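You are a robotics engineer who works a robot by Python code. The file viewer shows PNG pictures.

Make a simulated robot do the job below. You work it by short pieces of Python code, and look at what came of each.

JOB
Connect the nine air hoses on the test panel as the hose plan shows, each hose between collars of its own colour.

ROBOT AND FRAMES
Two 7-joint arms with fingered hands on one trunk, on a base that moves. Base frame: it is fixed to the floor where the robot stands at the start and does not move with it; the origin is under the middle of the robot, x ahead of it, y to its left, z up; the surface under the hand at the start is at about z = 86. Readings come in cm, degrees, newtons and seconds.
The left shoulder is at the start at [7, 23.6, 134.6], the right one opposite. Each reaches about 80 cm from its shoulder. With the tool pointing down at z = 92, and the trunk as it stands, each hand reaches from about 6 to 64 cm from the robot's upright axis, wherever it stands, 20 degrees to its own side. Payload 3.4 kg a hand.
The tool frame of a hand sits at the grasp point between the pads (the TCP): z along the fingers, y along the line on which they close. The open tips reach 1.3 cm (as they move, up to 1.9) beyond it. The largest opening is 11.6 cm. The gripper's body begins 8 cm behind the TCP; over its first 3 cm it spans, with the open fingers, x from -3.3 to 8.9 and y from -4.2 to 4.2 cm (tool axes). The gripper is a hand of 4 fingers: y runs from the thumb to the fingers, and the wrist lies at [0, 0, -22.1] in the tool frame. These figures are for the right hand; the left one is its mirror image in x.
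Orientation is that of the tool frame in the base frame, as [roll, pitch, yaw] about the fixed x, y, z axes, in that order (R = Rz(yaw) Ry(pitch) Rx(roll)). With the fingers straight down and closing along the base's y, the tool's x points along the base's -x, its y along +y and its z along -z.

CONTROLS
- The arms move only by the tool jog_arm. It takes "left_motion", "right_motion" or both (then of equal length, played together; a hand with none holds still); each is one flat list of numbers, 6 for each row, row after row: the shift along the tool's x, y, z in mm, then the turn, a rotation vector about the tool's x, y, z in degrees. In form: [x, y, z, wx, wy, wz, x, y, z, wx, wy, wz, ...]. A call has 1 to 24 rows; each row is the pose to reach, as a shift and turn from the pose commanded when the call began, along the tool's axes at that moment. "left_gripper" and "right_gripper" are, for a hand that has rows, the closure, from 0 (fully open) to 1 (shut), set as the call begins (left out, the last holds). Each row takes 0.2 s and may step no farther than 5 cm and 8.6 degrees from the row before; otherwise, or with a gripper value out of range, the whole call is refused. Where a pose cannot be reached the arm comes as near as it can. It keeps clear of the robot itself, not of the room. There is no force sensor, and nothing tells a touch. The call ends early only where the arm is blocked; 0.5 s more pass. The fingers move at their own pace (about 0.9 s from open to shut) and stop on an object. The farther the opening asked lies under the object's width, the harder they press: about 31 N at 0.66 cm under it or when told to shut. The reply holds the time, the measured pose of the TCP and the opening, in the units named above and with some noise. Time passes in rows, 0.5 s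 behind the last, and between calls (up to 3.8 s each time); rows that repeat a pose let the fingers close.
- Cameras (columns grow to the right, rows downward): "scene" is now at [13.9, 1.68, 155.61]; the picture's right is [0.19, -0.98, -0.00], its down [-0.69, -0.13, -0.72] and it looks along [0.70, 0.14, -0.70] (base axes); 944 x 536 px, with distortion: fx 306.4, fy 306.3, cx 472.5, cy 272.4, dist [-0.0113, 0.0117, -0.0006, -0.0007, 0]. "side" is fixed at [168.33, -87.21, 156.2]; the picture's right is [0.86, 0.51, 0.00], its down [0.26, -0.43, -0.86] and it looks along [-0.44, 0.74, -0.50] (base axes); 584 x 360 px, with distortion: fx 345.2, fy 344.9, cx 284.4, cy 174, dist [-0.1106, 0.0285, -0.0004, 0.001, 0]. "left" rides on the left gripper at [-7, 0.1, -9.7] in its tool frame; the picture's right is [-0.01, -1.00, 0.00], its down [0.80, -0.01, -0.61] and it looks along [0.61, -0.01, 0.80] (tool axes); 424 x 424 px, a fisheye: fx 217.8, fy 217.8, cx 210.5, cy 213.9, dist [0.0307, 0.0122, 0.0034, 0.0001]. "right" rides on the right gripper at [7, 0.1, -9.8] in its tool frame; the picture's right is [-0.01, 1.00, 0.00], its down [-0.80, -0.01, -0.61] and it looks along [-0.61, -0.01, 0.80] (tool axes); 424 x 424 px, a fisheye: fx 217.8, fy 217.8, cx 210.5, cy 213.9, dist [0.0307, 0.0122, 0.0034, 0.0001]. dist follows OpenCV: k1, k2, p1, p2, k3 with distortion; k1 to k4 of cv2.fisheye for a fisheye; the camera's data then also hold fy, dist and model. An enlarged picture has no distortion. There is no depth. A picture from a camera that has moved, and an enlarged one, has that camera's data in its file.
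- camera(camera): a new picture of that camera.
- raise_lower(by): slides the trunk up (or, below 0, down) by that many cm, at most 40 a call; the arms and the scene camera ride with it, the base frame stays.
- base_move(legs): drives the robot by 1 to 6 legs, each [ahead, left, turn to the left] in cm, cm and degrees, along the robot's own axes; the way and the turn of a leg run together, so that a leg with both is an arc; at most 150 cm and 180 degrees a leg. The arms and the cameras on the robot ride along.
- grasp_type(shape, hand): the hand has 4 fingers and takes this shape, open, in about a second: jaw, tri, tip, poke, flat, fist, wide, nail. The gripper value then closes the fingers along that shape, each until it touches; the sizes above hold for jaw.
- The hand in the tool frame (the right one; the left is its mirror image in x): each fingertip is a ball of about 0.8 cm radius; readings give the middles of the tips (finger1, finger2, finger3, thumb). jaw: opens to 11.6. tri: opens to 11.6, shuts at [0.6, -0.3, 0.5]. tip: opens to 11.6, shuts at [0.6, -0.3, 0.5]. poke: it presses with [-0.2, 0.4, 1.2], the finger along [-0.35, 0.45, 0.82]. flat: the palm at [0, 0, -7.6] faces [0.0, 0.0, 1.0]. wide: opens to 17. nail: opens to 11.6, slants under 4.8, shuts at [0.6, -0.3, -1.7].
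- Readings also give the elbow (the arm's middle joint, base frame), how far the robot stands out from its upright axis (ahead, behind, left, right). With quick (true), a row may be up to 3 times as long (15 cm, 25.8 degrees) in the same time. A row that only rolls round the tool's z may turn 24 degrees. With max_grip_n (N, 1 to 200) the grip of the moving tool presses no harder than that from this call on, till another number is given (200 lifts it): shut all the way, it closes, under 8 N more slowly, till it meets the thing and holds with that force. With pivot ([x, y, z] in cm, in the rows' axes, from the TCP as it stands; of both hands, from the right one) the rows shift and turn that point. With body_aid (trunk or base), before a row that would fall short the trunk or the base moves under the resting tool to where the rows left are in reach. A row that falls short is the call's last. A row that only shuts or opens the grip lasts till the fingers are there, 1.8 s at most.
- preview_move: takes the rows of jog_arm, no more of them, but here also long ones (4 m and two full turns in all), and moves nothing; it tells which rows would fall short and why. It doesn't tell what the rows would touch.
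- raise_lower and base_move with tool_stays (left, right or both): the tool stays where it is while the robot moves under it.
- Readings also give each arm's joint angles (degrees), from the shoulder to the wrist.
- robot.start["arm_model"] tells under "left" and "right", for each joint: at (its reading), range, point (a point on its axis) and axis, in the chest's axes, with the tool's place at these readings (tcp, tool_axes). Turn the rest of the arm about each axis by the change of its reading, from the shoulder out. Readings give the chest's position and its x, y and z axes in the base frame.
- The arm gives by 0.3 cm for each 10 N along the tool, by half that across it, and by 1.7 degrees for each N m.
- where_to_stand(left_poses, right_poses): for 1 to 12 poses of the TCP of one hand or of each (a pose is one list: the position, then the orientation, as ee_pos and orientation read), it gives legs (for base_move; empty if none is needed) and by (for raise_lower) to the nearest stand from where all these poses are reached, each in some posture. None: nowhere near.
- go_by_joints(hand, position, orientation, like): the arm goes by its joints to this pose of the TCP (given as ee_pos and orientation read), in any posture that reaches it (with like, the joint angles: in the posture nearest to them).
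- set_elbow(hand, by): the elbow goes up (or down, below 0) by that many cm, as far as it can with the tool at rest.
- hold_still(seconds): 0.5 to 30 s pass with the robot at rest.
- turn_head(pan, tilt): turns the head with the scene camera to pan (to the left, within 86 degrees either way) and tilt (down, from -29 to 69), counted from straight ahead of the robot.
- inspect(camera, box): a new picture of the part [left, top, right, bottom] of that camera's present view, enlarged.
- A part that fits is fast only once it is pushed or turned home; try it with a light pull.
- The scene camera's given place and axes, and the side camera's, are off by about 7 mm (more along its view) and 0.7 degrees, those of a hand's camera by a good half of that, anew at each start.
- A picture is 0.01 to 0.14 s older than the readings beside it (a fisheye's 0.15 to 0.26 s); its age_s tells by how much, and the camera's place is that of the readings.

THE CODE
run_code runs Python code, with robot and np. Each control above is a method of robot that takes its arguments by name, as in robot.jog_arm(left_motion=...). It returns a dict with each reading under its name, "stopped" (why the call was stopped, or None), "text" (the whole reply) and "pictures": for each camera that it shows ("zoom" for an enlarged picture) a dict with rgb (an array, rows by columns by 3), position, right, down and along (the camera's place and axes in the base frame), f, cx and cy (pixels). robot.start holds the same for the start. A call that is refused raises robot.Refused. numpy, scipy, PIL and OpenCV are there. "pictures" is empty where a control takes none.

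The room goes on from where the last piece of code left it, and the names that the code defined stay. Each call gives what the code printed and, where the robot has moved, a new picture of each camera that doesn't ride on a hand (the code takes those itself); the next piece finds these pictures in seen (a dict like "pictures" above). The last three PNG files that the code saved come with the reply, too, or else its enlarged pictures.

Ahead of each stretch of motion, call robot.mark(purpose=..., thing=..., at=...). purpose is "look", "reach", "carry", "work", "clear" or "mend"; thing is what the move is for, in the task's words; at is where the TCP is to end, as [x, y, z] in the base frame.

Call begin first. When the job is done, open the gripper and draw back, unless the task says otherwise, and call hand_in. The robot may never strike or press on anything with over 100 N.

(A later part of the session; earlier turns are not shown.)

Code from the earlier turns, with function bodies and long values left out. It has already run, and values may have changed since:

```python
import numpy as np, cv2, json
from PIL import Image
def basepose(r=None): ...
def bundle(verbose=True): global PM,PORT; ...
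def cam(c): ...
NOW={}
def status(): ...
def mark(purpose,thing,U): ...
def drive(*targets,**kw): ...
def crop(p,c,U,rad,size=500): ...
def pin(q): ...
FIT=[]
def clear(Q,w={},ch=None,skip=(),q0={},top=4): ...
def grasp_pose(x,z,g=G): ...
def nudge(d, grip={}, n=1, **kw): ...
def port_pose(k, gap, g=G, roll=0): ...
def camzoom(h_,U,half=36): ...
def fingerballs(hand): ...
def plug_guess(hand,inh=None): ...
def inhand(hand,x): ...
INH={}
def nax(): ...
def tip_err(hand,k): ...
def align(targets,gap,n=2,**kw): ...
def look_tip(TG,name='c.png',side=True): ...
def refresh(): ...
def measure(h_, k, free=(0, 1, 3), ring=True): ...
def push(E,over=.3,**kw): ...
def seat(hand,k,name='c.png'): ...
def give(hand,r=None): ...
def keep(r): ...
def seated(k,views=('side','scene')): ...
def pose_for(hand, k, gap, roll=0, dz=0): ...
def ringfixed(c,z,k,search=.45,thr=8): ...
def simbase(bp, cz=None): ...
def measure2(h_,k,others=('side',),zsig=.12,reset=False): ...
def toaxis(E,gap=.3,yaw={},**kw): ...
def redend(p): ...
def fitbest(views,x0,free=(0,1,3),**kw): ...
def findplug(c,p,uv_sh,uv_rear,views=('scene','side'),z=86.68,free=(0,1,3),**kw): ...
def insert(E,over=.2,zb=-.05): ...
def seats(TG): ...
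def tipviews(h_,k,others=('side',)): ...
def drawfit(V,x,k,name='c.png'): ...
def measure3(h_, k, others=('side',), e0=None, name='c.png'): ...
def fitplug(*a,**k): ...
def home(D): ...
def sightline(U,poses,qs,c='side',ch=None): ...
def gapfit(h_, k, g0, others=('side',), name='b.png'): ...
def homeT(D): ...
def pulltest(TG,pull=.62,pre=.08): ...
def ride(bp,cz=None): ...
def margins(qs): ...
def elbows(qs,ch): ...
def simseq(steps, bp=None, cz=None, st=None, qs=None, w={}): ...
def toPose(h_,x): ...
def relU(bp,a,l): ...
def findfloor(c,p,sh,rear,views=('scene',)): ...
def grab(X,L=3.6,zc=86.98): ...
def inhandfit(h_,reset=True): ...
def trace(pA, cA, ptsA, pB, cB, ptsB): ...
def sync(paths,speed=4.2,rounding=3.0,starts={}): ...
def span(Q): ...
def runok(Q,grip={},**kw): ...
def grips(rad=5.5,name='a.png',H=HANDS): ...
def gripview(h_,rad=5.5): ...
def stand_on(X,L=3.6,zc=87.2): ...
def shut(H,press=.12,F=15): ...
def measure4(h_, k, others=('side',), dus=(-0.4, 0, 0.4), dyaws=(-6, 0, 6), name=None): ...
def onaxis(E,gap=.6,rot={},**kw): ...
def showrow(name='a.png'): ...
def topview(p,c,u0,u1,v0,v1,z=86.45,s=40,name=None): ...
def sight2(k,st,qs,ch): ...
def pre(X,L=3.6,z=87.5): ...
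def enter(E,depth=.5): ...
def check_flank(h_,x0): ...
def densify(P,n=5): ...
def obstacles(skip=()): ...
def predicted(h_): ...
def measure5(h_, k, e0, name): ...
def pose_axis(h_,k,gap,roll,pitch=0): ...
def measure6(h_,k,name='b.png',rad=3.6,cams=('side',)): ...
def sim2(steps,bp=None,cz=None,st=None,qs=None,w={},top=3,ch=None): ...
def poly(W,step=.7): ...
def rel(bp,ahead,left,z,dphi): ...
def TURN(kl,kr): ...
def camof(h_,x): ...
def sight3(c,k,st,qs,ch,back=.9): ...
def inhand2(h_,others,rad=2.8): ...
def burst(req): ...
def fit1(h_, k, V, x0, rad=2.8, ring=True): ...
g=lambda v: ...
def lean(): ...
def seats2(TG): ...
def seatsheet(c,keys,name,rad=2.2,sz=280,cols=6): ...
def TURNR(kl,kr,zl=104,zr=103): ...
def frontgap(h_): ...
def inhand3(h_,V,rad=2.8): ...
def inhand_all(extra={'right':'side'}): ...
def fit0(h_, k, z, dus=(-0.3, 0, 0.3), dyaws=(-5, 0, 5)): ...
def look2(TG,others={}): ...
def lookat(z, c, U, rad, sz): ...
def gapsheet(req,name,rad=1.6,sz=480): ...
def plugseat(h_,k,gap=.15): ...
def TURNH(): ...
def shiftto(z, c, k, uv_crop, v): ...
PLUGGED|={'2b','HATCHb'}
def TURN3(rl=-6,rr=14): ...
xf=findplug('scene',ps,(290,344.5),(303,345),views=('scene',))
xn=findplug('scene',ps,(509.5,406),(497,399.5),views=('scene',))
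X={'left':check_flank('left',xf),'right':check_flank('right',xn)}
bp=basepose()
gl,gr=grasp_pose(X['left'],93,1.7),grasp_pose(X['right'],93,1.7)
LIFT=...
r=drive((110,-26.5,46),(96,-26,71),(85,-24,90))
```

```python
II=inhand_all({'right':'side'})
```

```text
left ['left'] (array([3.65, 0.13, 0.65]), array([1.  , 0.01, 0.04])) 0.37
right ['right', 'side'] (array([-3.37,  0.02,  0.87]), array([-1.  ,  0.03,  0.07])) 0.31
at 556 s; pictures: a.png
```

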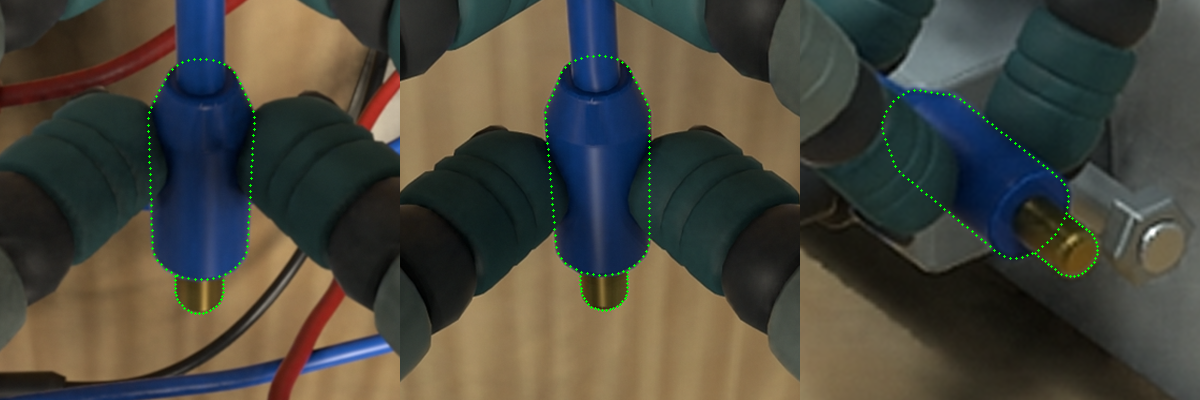

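```python
INH['left']=(np.array([3.75,.13,.79]),II['left'][1]); INH['right']=II['right']; TG={'left':'3b','right':'HEADb'}
PT=TURN3(-2,17); print(PT['left'][-1],PT['right'][-1])
Q=sync(PT); span(Q); clear(Q,{'left':1.0,'right':1.0},top=6)
mark('carry','blue hose plugs to valve 3 and HEAD',PT['right'][-1]); runok(Q)
```

```text
[76.5  21.88 98.52 90.58  1.38 -2.  ] [ 89.58  22.88 102.22  87.65   2.4   17.  ]
span [46.1 42.6 38.3 34.8 32.6 30.5 28.4 26.3 24.2 22.3 20.5 18.6 16.8 15.  14.  13.6]
left/tip/2b 0.9@15; left/tip/b2 1.1@15; left/tip/4b 1.2@15; left/tip/b4 1.5@15; left/link/2b 1.7@15; left/link/4b 1.9@15; left/cam/sign 7.0@12; left/link/sign 7.6@0; both// 3.9@15 | n 16
{"left joints allow a turn about the tool's z of": [150.0, -190.0], "right joints allow a turn about the tool's z of": [200.0, -140.0]}
None
left [76.46 21.89 98.56 90.8   1.48 -2.08] w 0.9 elb [ 49.97   8.09 131.6 ] q [90.2, 31.0, -110.8, 99.3, 85.8, -67.0, -19.7]
right [ 89.43  22.86 102.15  87.77   2.51  16.94] w 1.18 elb [122.24   5.94 125.6 ] q [72.8, 34.2, -85.5, 100.0, 79.4, -70.7, -23.8]
base [ 85.19 -23.57  89.8 ] chest z 132.59 t 560.1
[[-1.93, 0.75, 0.22], [1.88, 1.05, 0.43], [1.99, -1.26, 0.37], [-1.9, -0.78, 0.3]] [[1.97, 0.63, 0.15], [-1.89, 1.18, 0.23], [-1.96, -1.06, 0.42], [1.92, -1.01, 0.24]]
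at 560 s; pictures: scene, side
```

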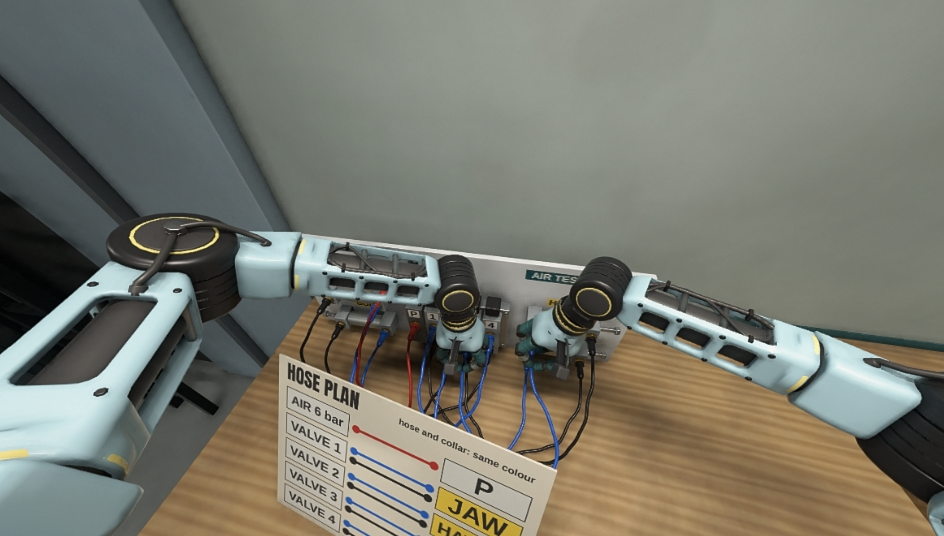

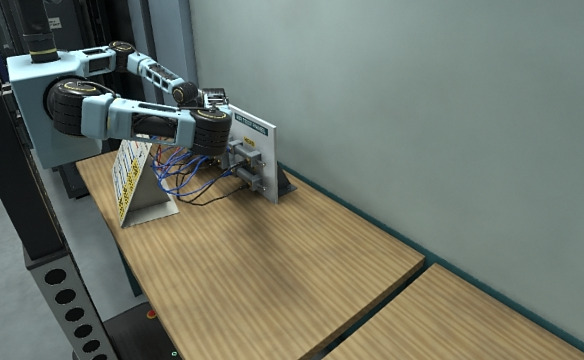

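```python
E,XX,Z=look2(TG,[('side','3b'),('side','HEADb'),('left','HEADb')])
```

```text
left 3b err [-0.25 -0.75  0.01] ang [90.05 -0.92] sc 0.32 ring [ 0.11 -0.05 -0.05] inhand [3.7  0.1  0.79]
right HEADb err [-0.11 -0.97 -0.05] ang [89.66 -0.88] sc 0.35 ring [0.06 0.02 0.01] inhand [-3.28  0.02  0.87]
left ring None
at 560 s; pictures: a.png, b.png
```

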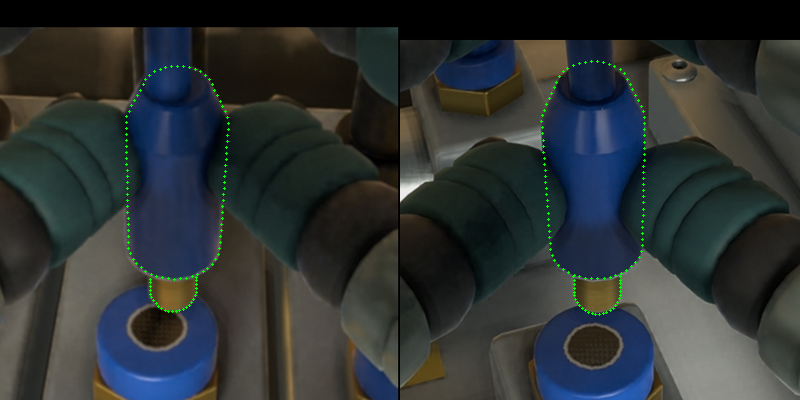

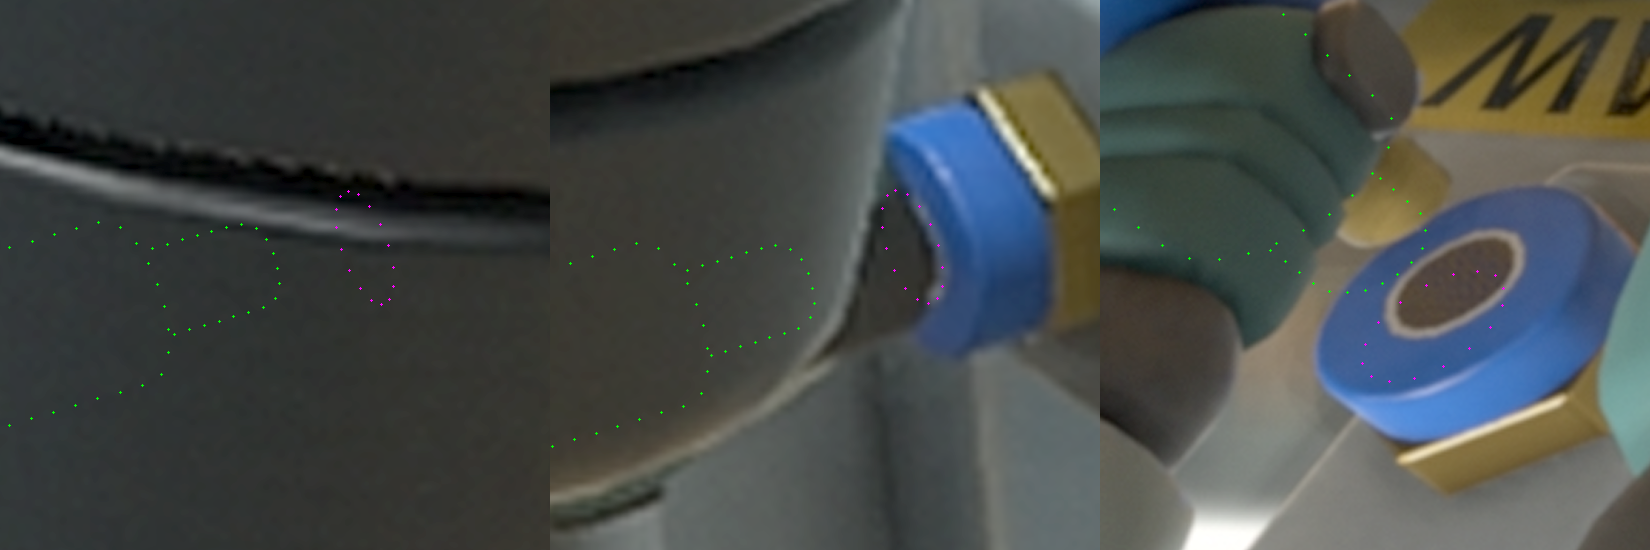

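```python
print(XX, INH)
status()
```

```text
{'3b': array([76.37, 25.75, 97.84, 90.05, -0.92]), 'HEADb': array([ 89.32,  26.18, 101.48,  89.66,  -0.88])} {'left': (array([3.75, 0.13, 0.79]), array([1.  , 0.01, 0.04])), 'right': (array([-3.37,  0.02,  0.87]), array([-1.  ,  0.03,  0.07]))}
left [76.46 21.89 98.56 90.8   1.48 -2.08] w 0.9 elb [ 49.97   8.09 131.6 ] q [90.2, 31.0, -110.8, 99.3, 85.8, -67.0, -19.7]
right [ 89.43  22.86 102.15  87.77   2.51  16.94] w 1.18 elb [122.24   5.94 125.6 ] q [72.8, 34.2, -85.5, 100.0, 79.4, -70.7, -23.8]
base [ 85.19 -23.57  89.8 ] chest z 132.59 t 560.1
at 560 s; pictures: none, as the robot has not moved
```

```python
E['right']=E['right']+np.array([0,0,-.03])
mark('carry','last blue hose, plugs to valve 3 and HEAD',NOW['left'][0]+[.25,.4,0])
onaxis(E,.38); status(); print(lean(),frontgap('left'),frontgap('right'))
```

```text
left [76.66 22.24 98.64 90.8   1.45 -2.07] w 0.9 elb [ 50.38   8.17 131.53] q [90.0, 30.3, -110.4, 98.0, 86.2, -67.2, -20.4]
right [ 89.57  23.44 102.28  87.72   2.52  16.92] w 1.18 elb [122.14   6.45 125.84] q [73.9, 34.0, -86.3, 98.6, 80.5, -70.2, -24.7]
base [ 85.19 -23.57  89.8 ] chest z 132.57 t 561.8
-0.20000000000000018 2.31 2.24
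at 562 s; pictures: scene, side
```

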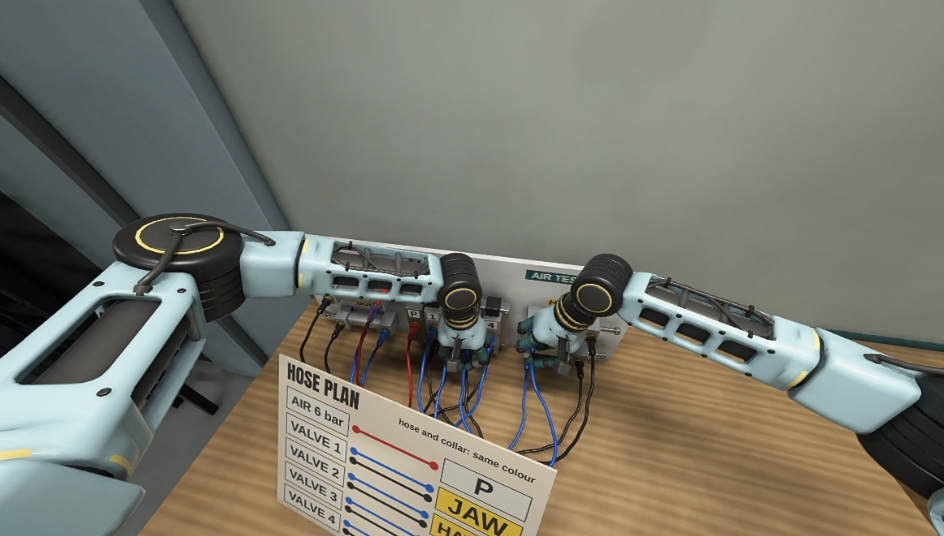

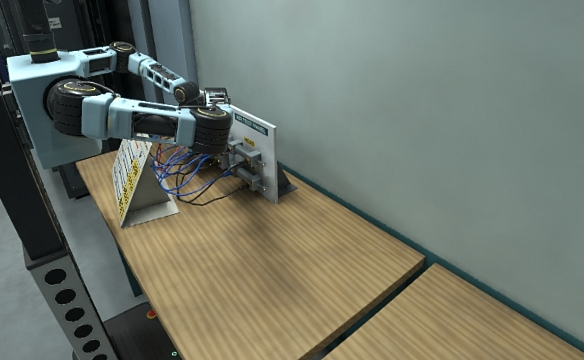

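```python
E,XX,Z=look2(TG,[('left','HEADb')]); seats2(TG)
```

```text
left 3b err [ 0.08 -0.46  0.19] ang [90.15 -0.98] sc 0.33 ring [-0.02 -0.11 -0.13] inhand [3.7  0.1  0.79]
right HEADb err [ 0.02 -0.43  0.03] ang [89.83 -0.86] sc 0.35 ring [ 0.01 -0.01 -0.01] inhand [-3.28  0.02  0.87]
left ring None
at 562 s; pictures: a.png, b.png, c.png
```

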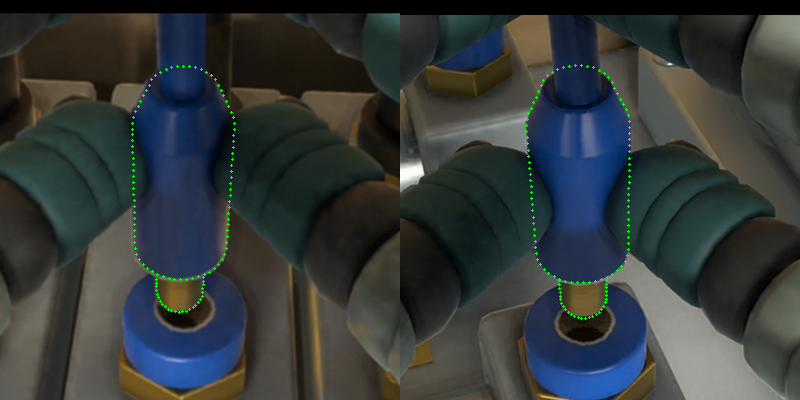

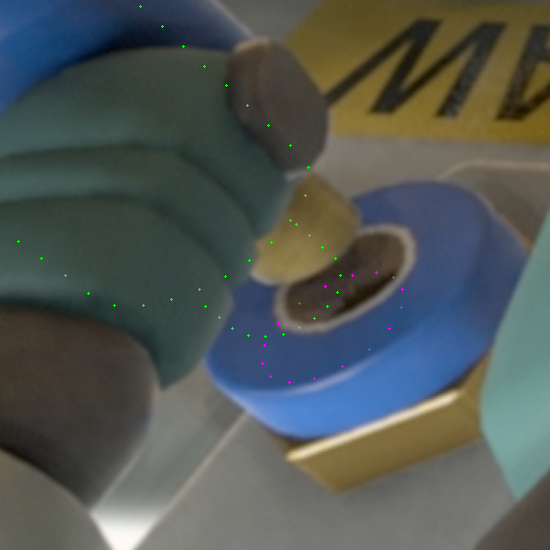

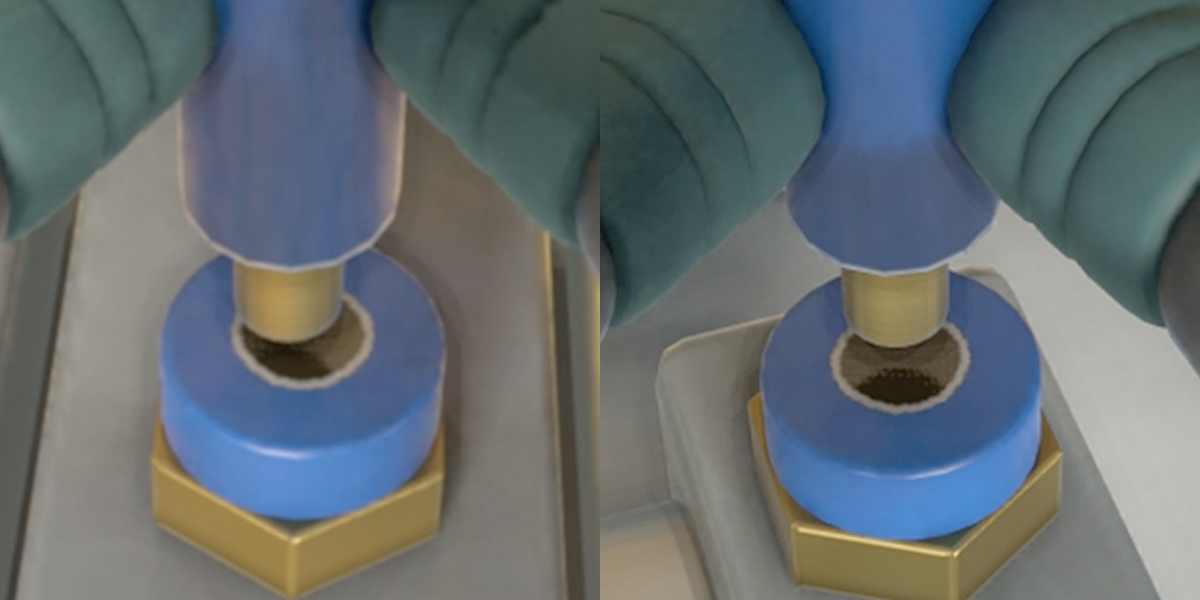

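```python
Z2=burst([('right',PORT['3b']-nax()*.9,36),('scene',PORT['3b']-nax()*.9,None),('side',PORT['3b']-nax()*.9,None),('left',PORT['3b']-nax()*1.8,48),('left',PORT['HEADb']-nax()*.9,36)])
ims=[g(crop(z,c,PORT['3b']-nax()*.8,2.5,500)) for z,c in zip(Z2[:3],('right','scene','side'))]
Image.fromarray(np.hstack(ims)).save('c.png')
FIT.clear(); e,x,_=fit0('left','3b',Z2[3]); showrow()
v=crop(Z2[4],'left',PORT['HEADb']-nax()*.8,2.2,550); Image.fromarray(g(v)).save('b.png')
```

```text
left 3b err [ 0.08 -0.47  0.18] ang [90.15 -0.98] sc 0.33 ring [-0.02 -0.1  -0.13] inhand [3.7  0.1  0.79]
at 562 s; pictures: c.png, a.png, b.png
```

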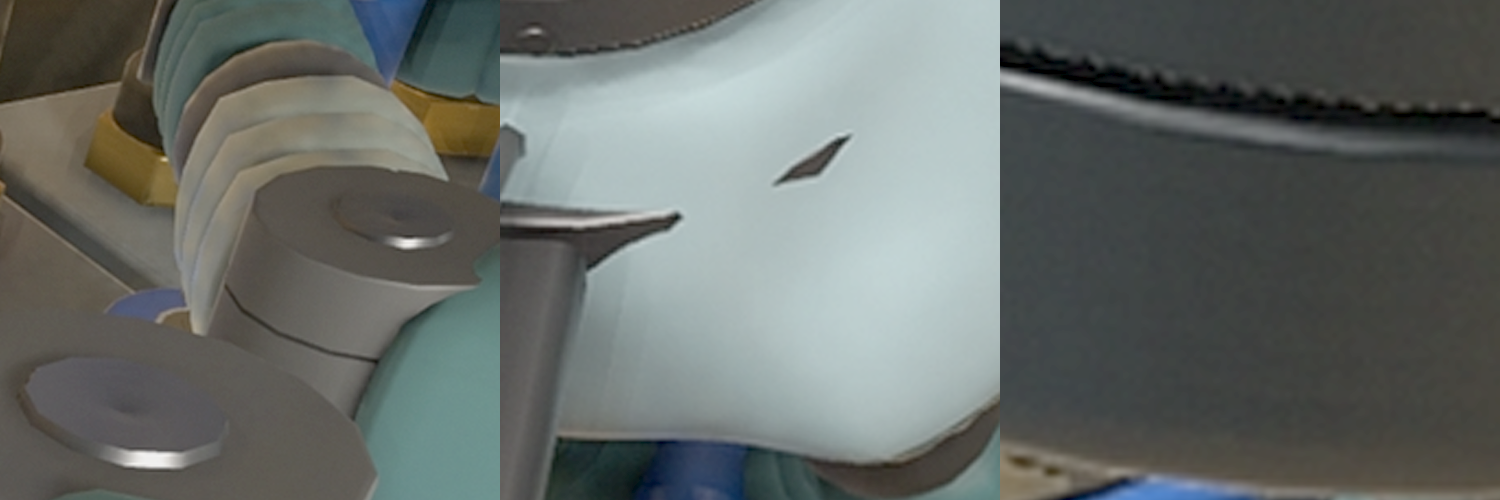

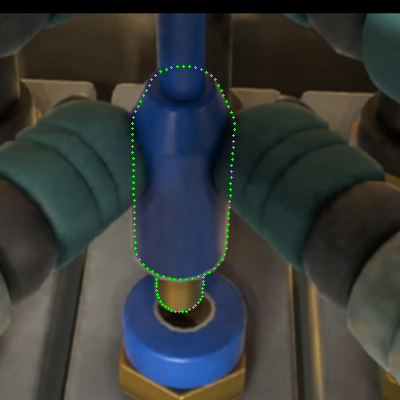

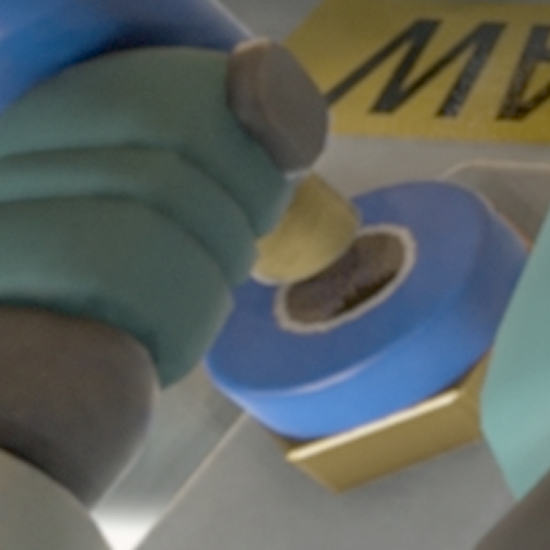

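```python
z2,off=shiftto(Z2[4],'left','HEADb',(345,279),v); print(off)
V=[('left',crop(z2,'left',PORT['HEADb']-nax()*.8,2.2,550))]
drawfit(V,XX['HEADb'],'HEADb','c.png')
```

```text
[ 0.03 -0.19 -0.31]
at 562 s; pictures: c.png
```

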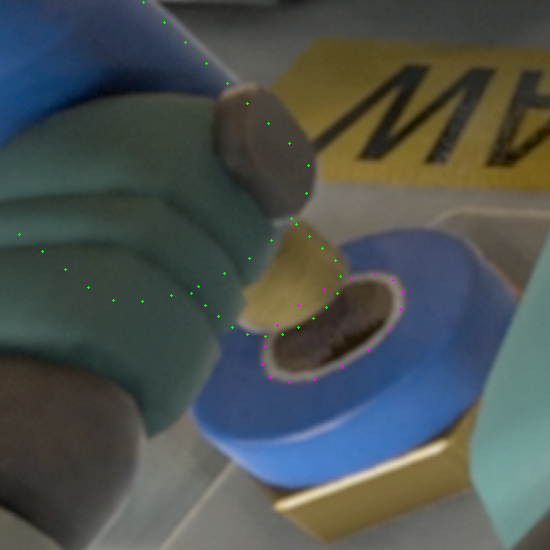

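```python
E={'left':np.array([.08,-.43,.11]),'right':np.array([.02,-.43,.01])}
mark('carry','last blue hose, tips into the ports of valve 3 and HEAD',NOW['left'][0]+[0,1,0])
enter(E,.55); print(lean(),frontgap('left'),frontgap('right'))
```

```text
left moved [-0.05  0.91 -0.29] asked [-0.08  0.98 -0.11] [[-1.93, 0.75, 0.22], [1.88, 1.05, 0.43], [1.99, -1.26, 0.37], [-1.9, -0.78, 0.3]]
right moved [ 0.15  0.93 -0.06] asked [-0.02  0.98 -0.01] [[1.97, 0.63, 0.15], [-1.82, 0.83, 0.18], [-1.88, -0.7, 0.25], [1.93, -0.93, 0.28]]
chest [ 85.38 -23.71 132.49]
1.0 2.31 1.5299999999999998
at 563 s; pictures: scene, side
```

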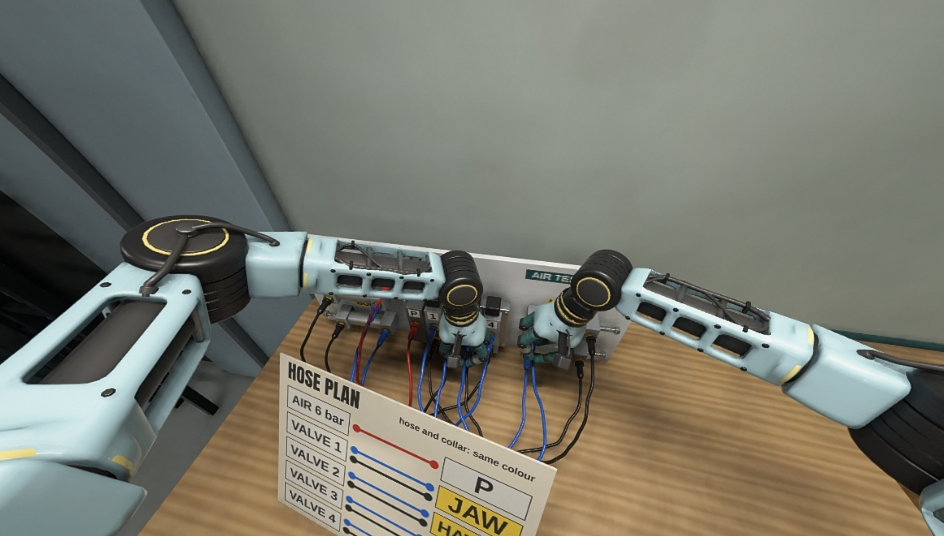

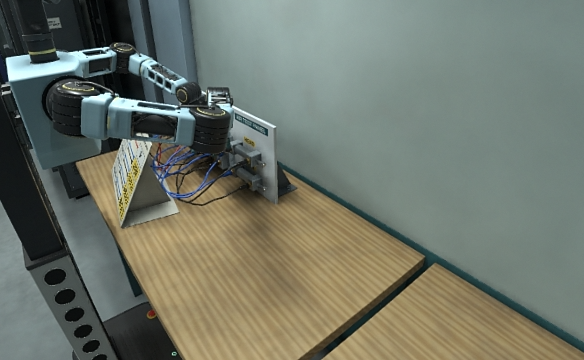

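```python
seats2(TG); print(lean())
```

```text
1.0
at 564 s; pictures: c.png
```

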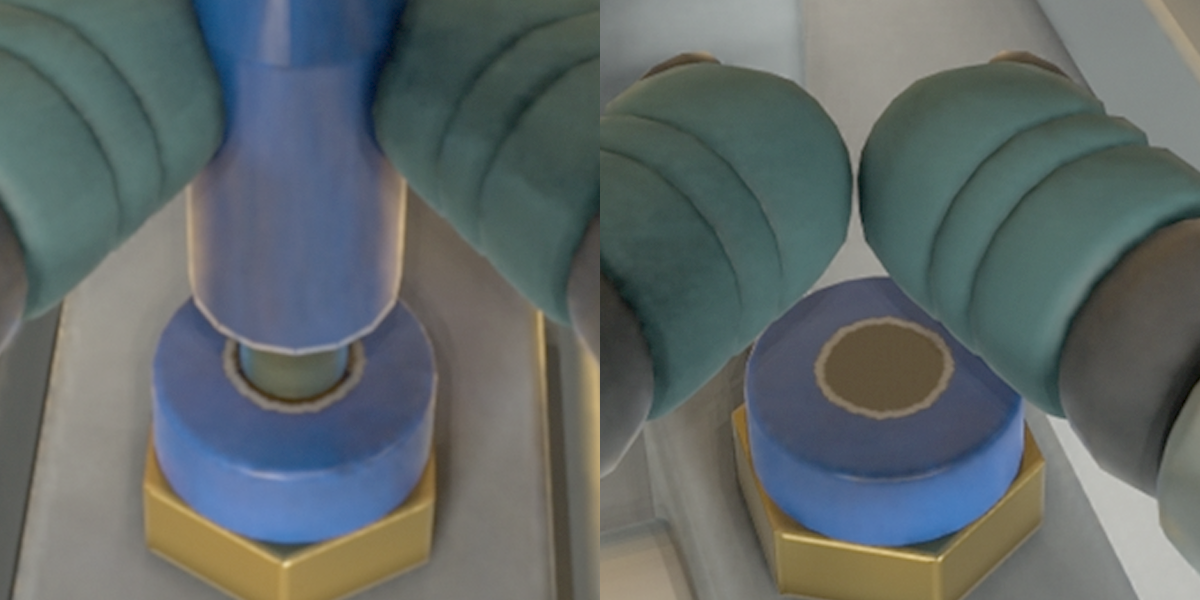

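```python
pr=cam('right'); pl=cam('left'); ps=cam('scene')
Image.fromarray(np.hstack([cv2.resize(g(p),(800,800),interpolation=cv2.INTER_CUBIC) for p in (pl,pr)])).save('a.png')
z=robot.inspect(camera='scene',box=[400,300,640,480])['pictures']['zoom']; Image.fromarray(g(z)).save('b.png')
z=robot.inspect(camera='side',box=[130,120,290,230])['pictures']['zoom']; Image.fromarray(g(z)).save('c.png')
status()
```

```text
left [76.61 23.15 98.35 90.8   1.48 -2.14] w 0.9 elb [ 50.92   8.37 131.33] q [89.3, 29.6, -110.1, 95.4, 86.6, -67.1, -22.2]
right [ 89.73  24.37 102.22  87.66   2.44  16.91] w 0.89 elb [121.68   6.33 126.12] q [74.0, 33.0, -86.0, 95.8, 81.3, -70.3, -26.6]
base [ 85.18 -23.58  89.8 ] chest z 132.49 t 563.2
at 564 s; pictures: a.png, b.png, c.png
```

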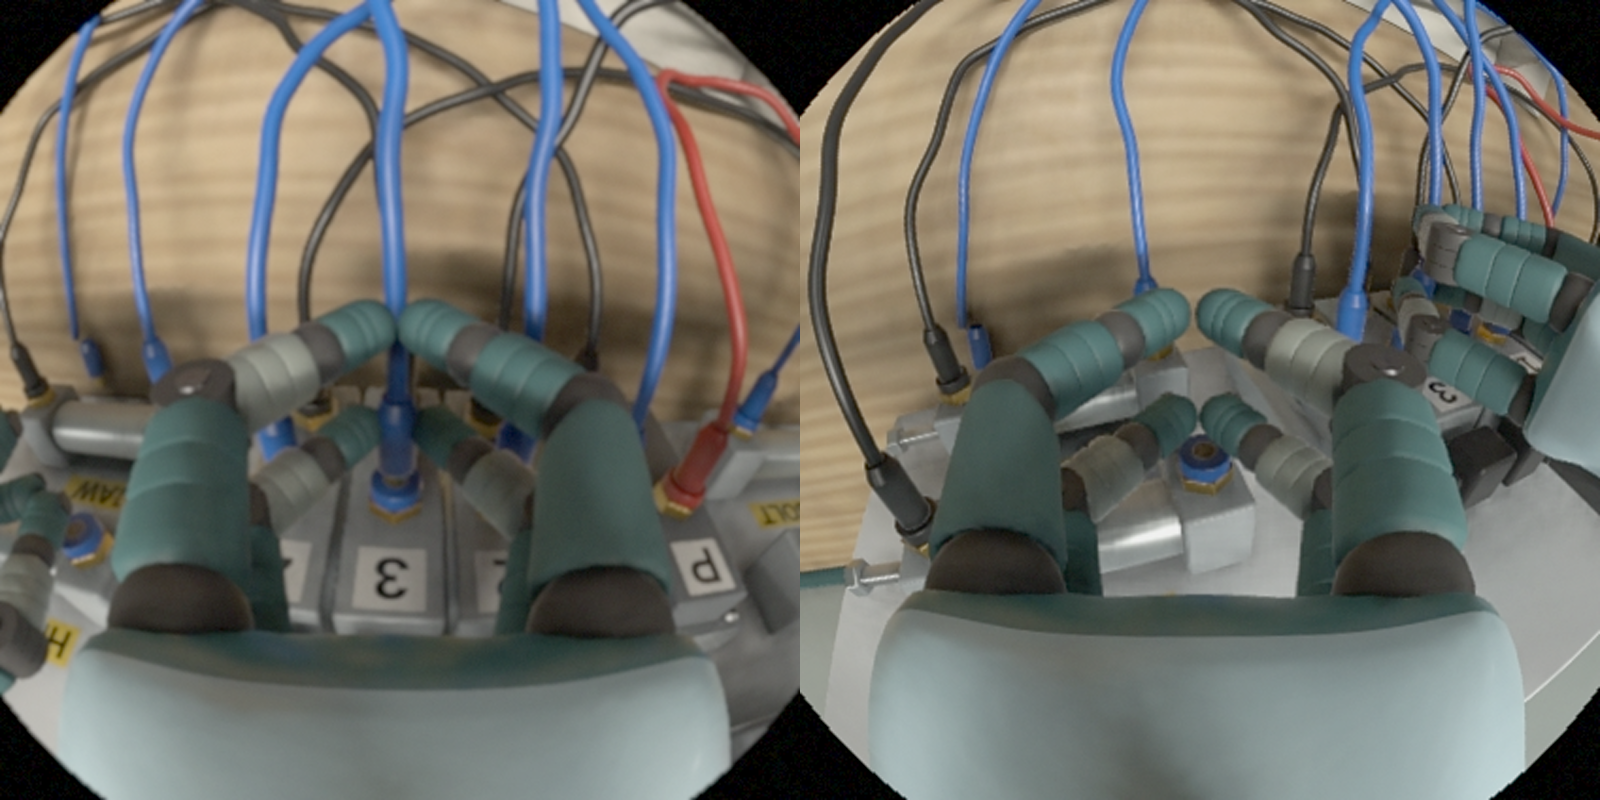

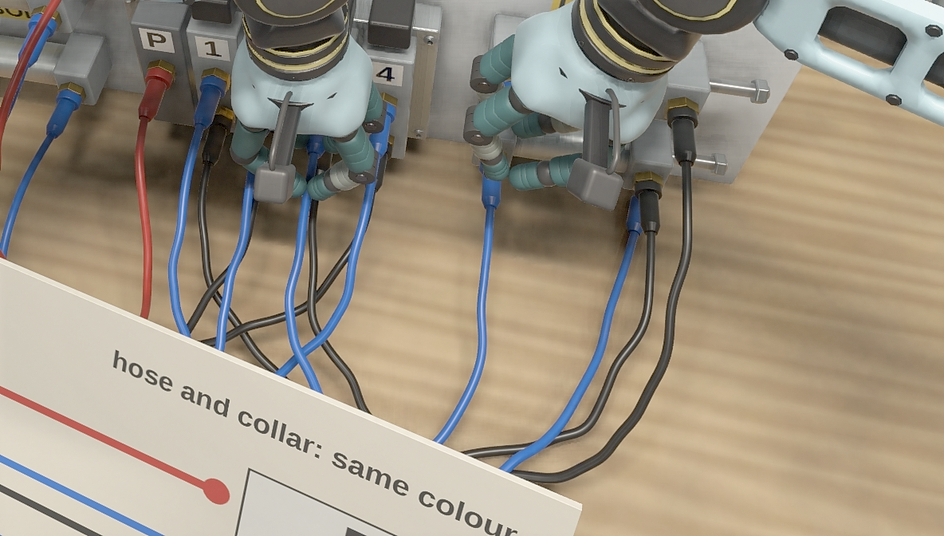

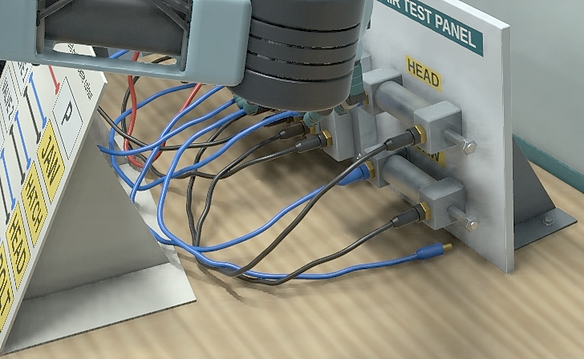

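```python
D={'left':nax()*1.45+[0,0,.08]}
mark('work','last blue hose, press plug home at valve 3',NOW['left'][0]+D['left'])
homeT(D); print(lean(),frontgap('left'))
```

```text
left moved [-0.01  0.98  0.12] asked [-0.01  1.45  0.08] [[-1.93, 0.75, 0.22], [1.88, 1.05, 0.43], [1.99, -1.26, 0.37], [-1.9, -0.78, 0.3]] 0.9
chest [-0.08 -0.13 -0.02]
3.2 2.31
at 565 s; pictures: scene, side
```

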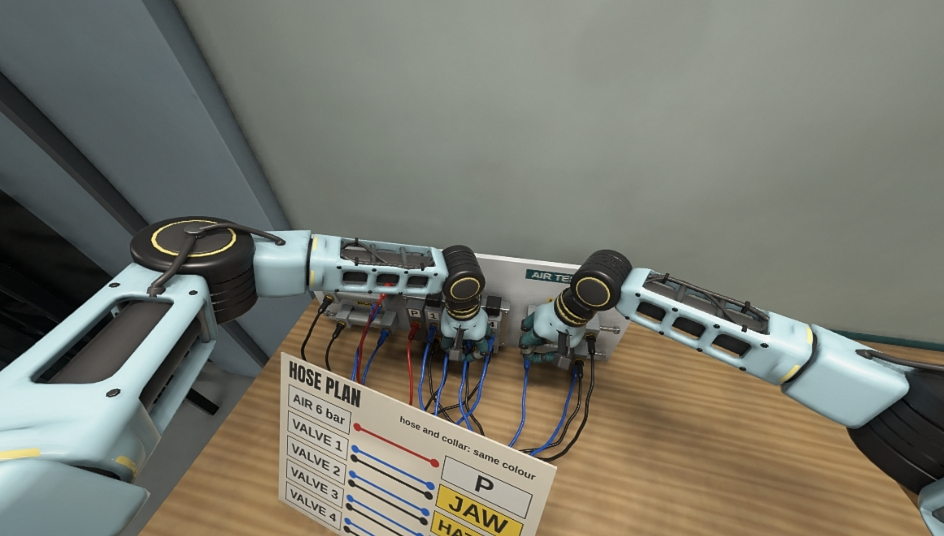

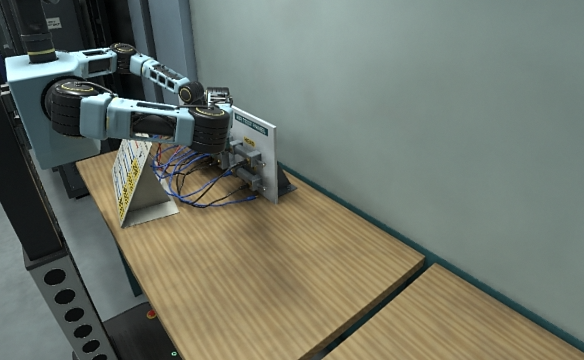

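```python
seats2({'left':'3b'}); print(lean())
```

```text
3.2
at 565 s; pictures: c.png
```

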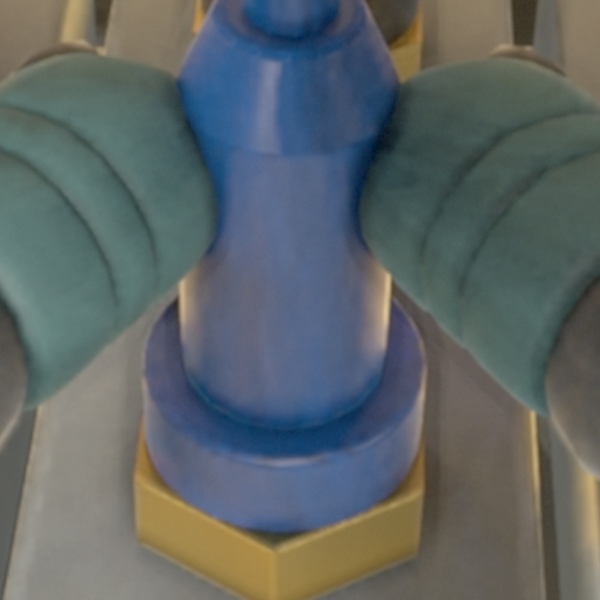

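```python
mark('work','last blue hose, light pull on the plug at valve 3',NOW['left'][0]-nax()*.3)
P0=NOW['left'][0].copy(); nudge({'left':-nax()*.85},n=2); print(NOW['left'][0]-P0,lean(),frontgap('left'))
seats2({'left':'3b'})
```

```text
[-0.05 -0.19  0.01] -1.1000000000000005 2.31
at 567 s; pictures: scene, side, c.png
```

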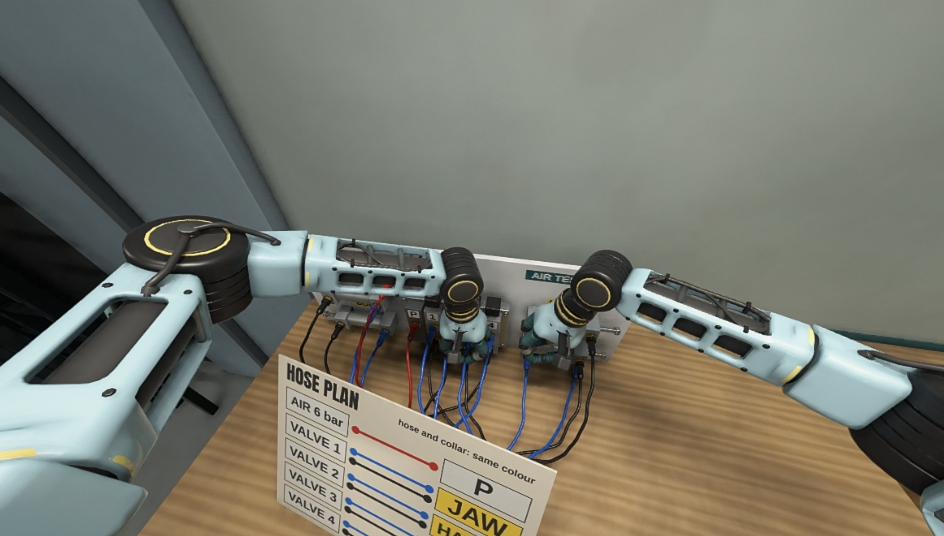

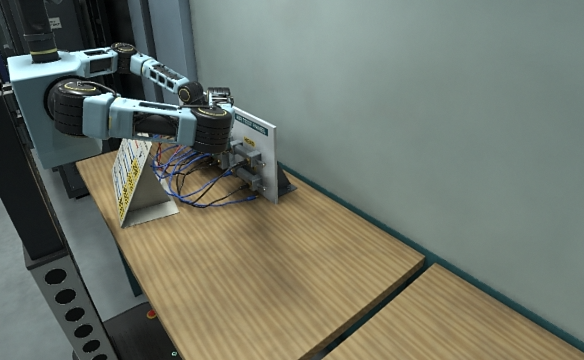

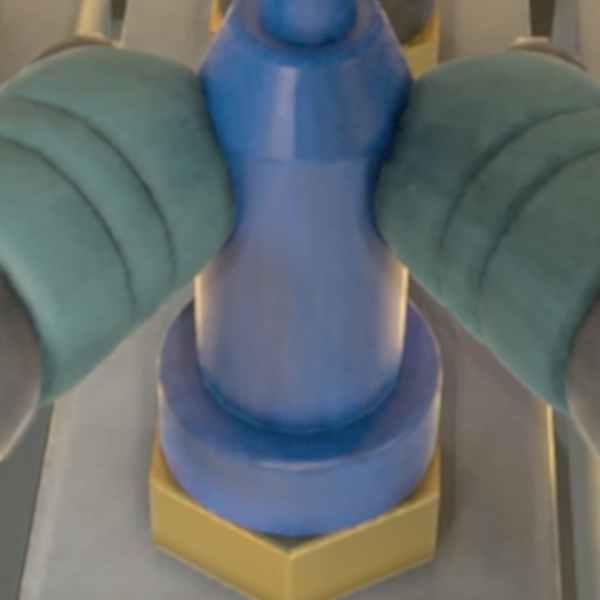

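```python
PLUGGED|={'3b'}
zs=robot.inspect(camera='side',box=[160,150,280,224])['pictures']['zoom']; Image.fromarray(cv2.resize(g(zs),None,fx=2,fy=2,interpolation=cv2.INTER_CUBIC)).save('a.png')
zc=robot.inspect(camera='scene',box=[470,340,640,480])['pictures']['zoom']; Image.fromarray(g(zc)).save('b.png')
print(zs['rgb'].shape,zc['rgb'].shape)
zr=robot.inspect(camera='right',box=[10,0,230,220])['pictures']['zoom']; Image.fromarray(cv2.resize(g(zr),None,fx=2,fy=2,interpolation=cv2.INTER_CUBIC)).save('c.png')
```

```text
(359, 584, 3) (536, 944, 3)
at 567 s; pictures: a.png, b.png, c.png
```

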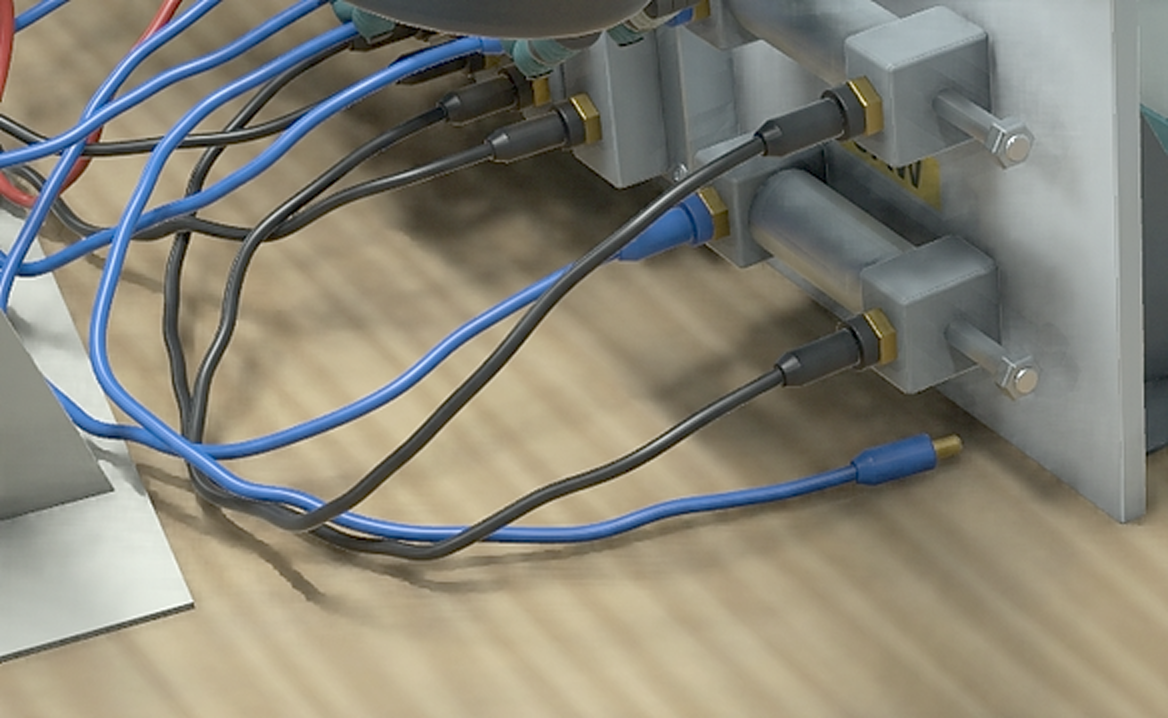

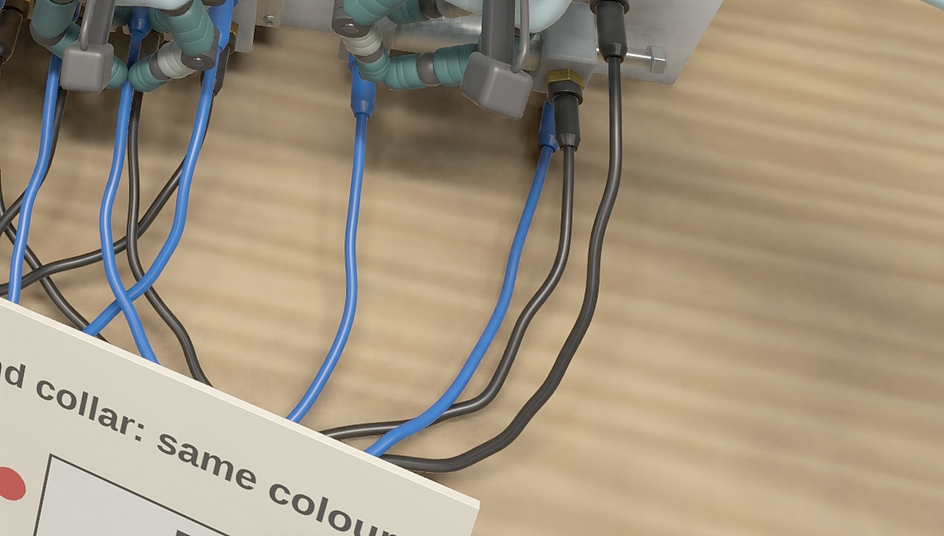

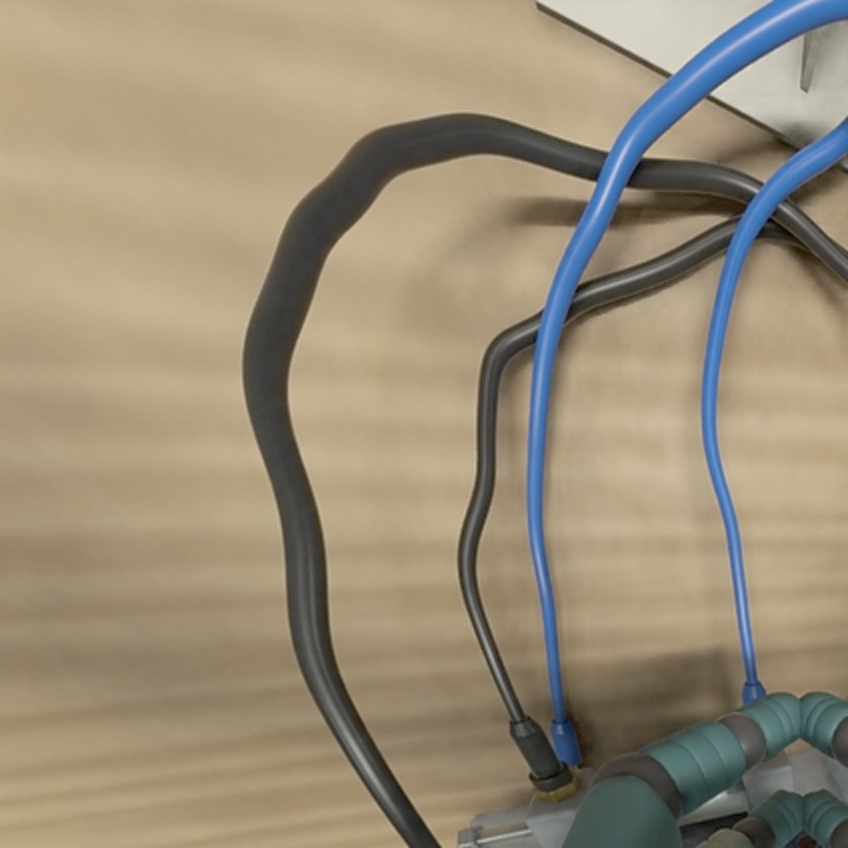

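```python
S={'free':[(855,472),(780,490),(680,505),(600,530),(540,536),(440,533),(380,528),(340,515),(290,495),(240,487),(200,462)],
'jk':[(780,378),(700,420),(640,465),(540,497),(480,535),(430,552),(370,545),(320,530),(270,510)],
'hk':[(760,145),(680,200),(560,290),(500,360),(400,460),(320,518),(290,522),(230,505),(195,480)],
'jb':[(620,255),(540,290),(450,345),(380,400),(300,432),(220,452),(150,438),(90,425)]}
C={'free':[(548,150),(530,210),(512,270),(495,325),(470,372),(440,408),(405,432),(372,452)],
'jk':[(568,150),(565,240),(555,278),(520,328),(500,380),(480,402),(420,418),(325,435)],
'hk':[(614,60),(612,190),(596,250),(588,315),(555,380),(510,440),(455,465),(385,462)],
'jb':[(360,115),(352,230),(350,310),(330,365),(292,418)]}
TR={}
for k in S:
    TR[k]=trace(zc,'scene',C[k],zs,'side',np.array(S[k])/2); print(k); print(TR[k])
xf=findplug('side',zs,(932/2,451/2),(858/2,471/2),views=('side',)); showrow()
print(trace(zr,'right',np.array([(562,720),(550,620),(535,500),(540,400),(555,310),(600,200),(650,120)])/2,zs,'side',np.array(S['free'])/2))
```

```text
free
[[101.16  28.02  86.65   0.  ]
 [ 99.91  24.    86.74   0.06]
 [ 98.77  20.33  86.69   0.05]
 [ 97.74  17.12  86.82   0.01]
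 [ 96.28  14.28  87.39   0.02]
 [ 94.7   12.15  87.74   0.01]
 [ 92.86  10.48  88.54   0.01]
 [ 91.27   9.24  88.77   0.02]]
jk
[[100.96  25.4   91.77   0.04]
 [100.74  20.7   90.74   0.05]
 [100.26  18.83  90.1    0.06]
 [ 98.57  16.34  89.04   0.05]
 [ 97.7   13.97  87.96   0.03]
 [ 96.76  12.89  87.49   0.01]
 [ 93.84  11.81  86.76   0.02]
 [ 89.13  10.3   86.18   0.11]]
hk
[[100.94  25.41 101.36   0.  ]
 [100.84  19.52  99.33   0.1 ]
 [100.29  17.14  97.82   0.06]
 [100.17  14.77  96.07   0.02]
 [ 99.07  12.45  93.69   0.05]
 [ 97.41  10.22  91.32   0.03]
 [ 95.14   9.18  89.57   0.01]
 [ 91.98   9.08  88.18   0.  ]]
jb
[[89.39 25.54 91.58  0.01]
 [89.44 19.19 90.7   0.01]
 [89.7  15.43 89.59  0.03]
 [88.93 12.81 88.83  0.04]
 [87.28 10.24 88.04  0.03]]
[101.78  31.08  86.68  77.81   0.  ] 0.34
[[100.94  28.5   86.51   0.19]
 [ 99.14  22.75  86.59   0.06]
 [ 97.62  17.71  86.54   0.04]
 [ 95.9   14.56  87.03   0.05]
 [ 94.3   12.31  87.45   0.01]
 [ 91.87  10.21  88.45   0.02]
 [ 89.87   8.79  88.7    0.02]]
at 567 s; pictures: a.png
```

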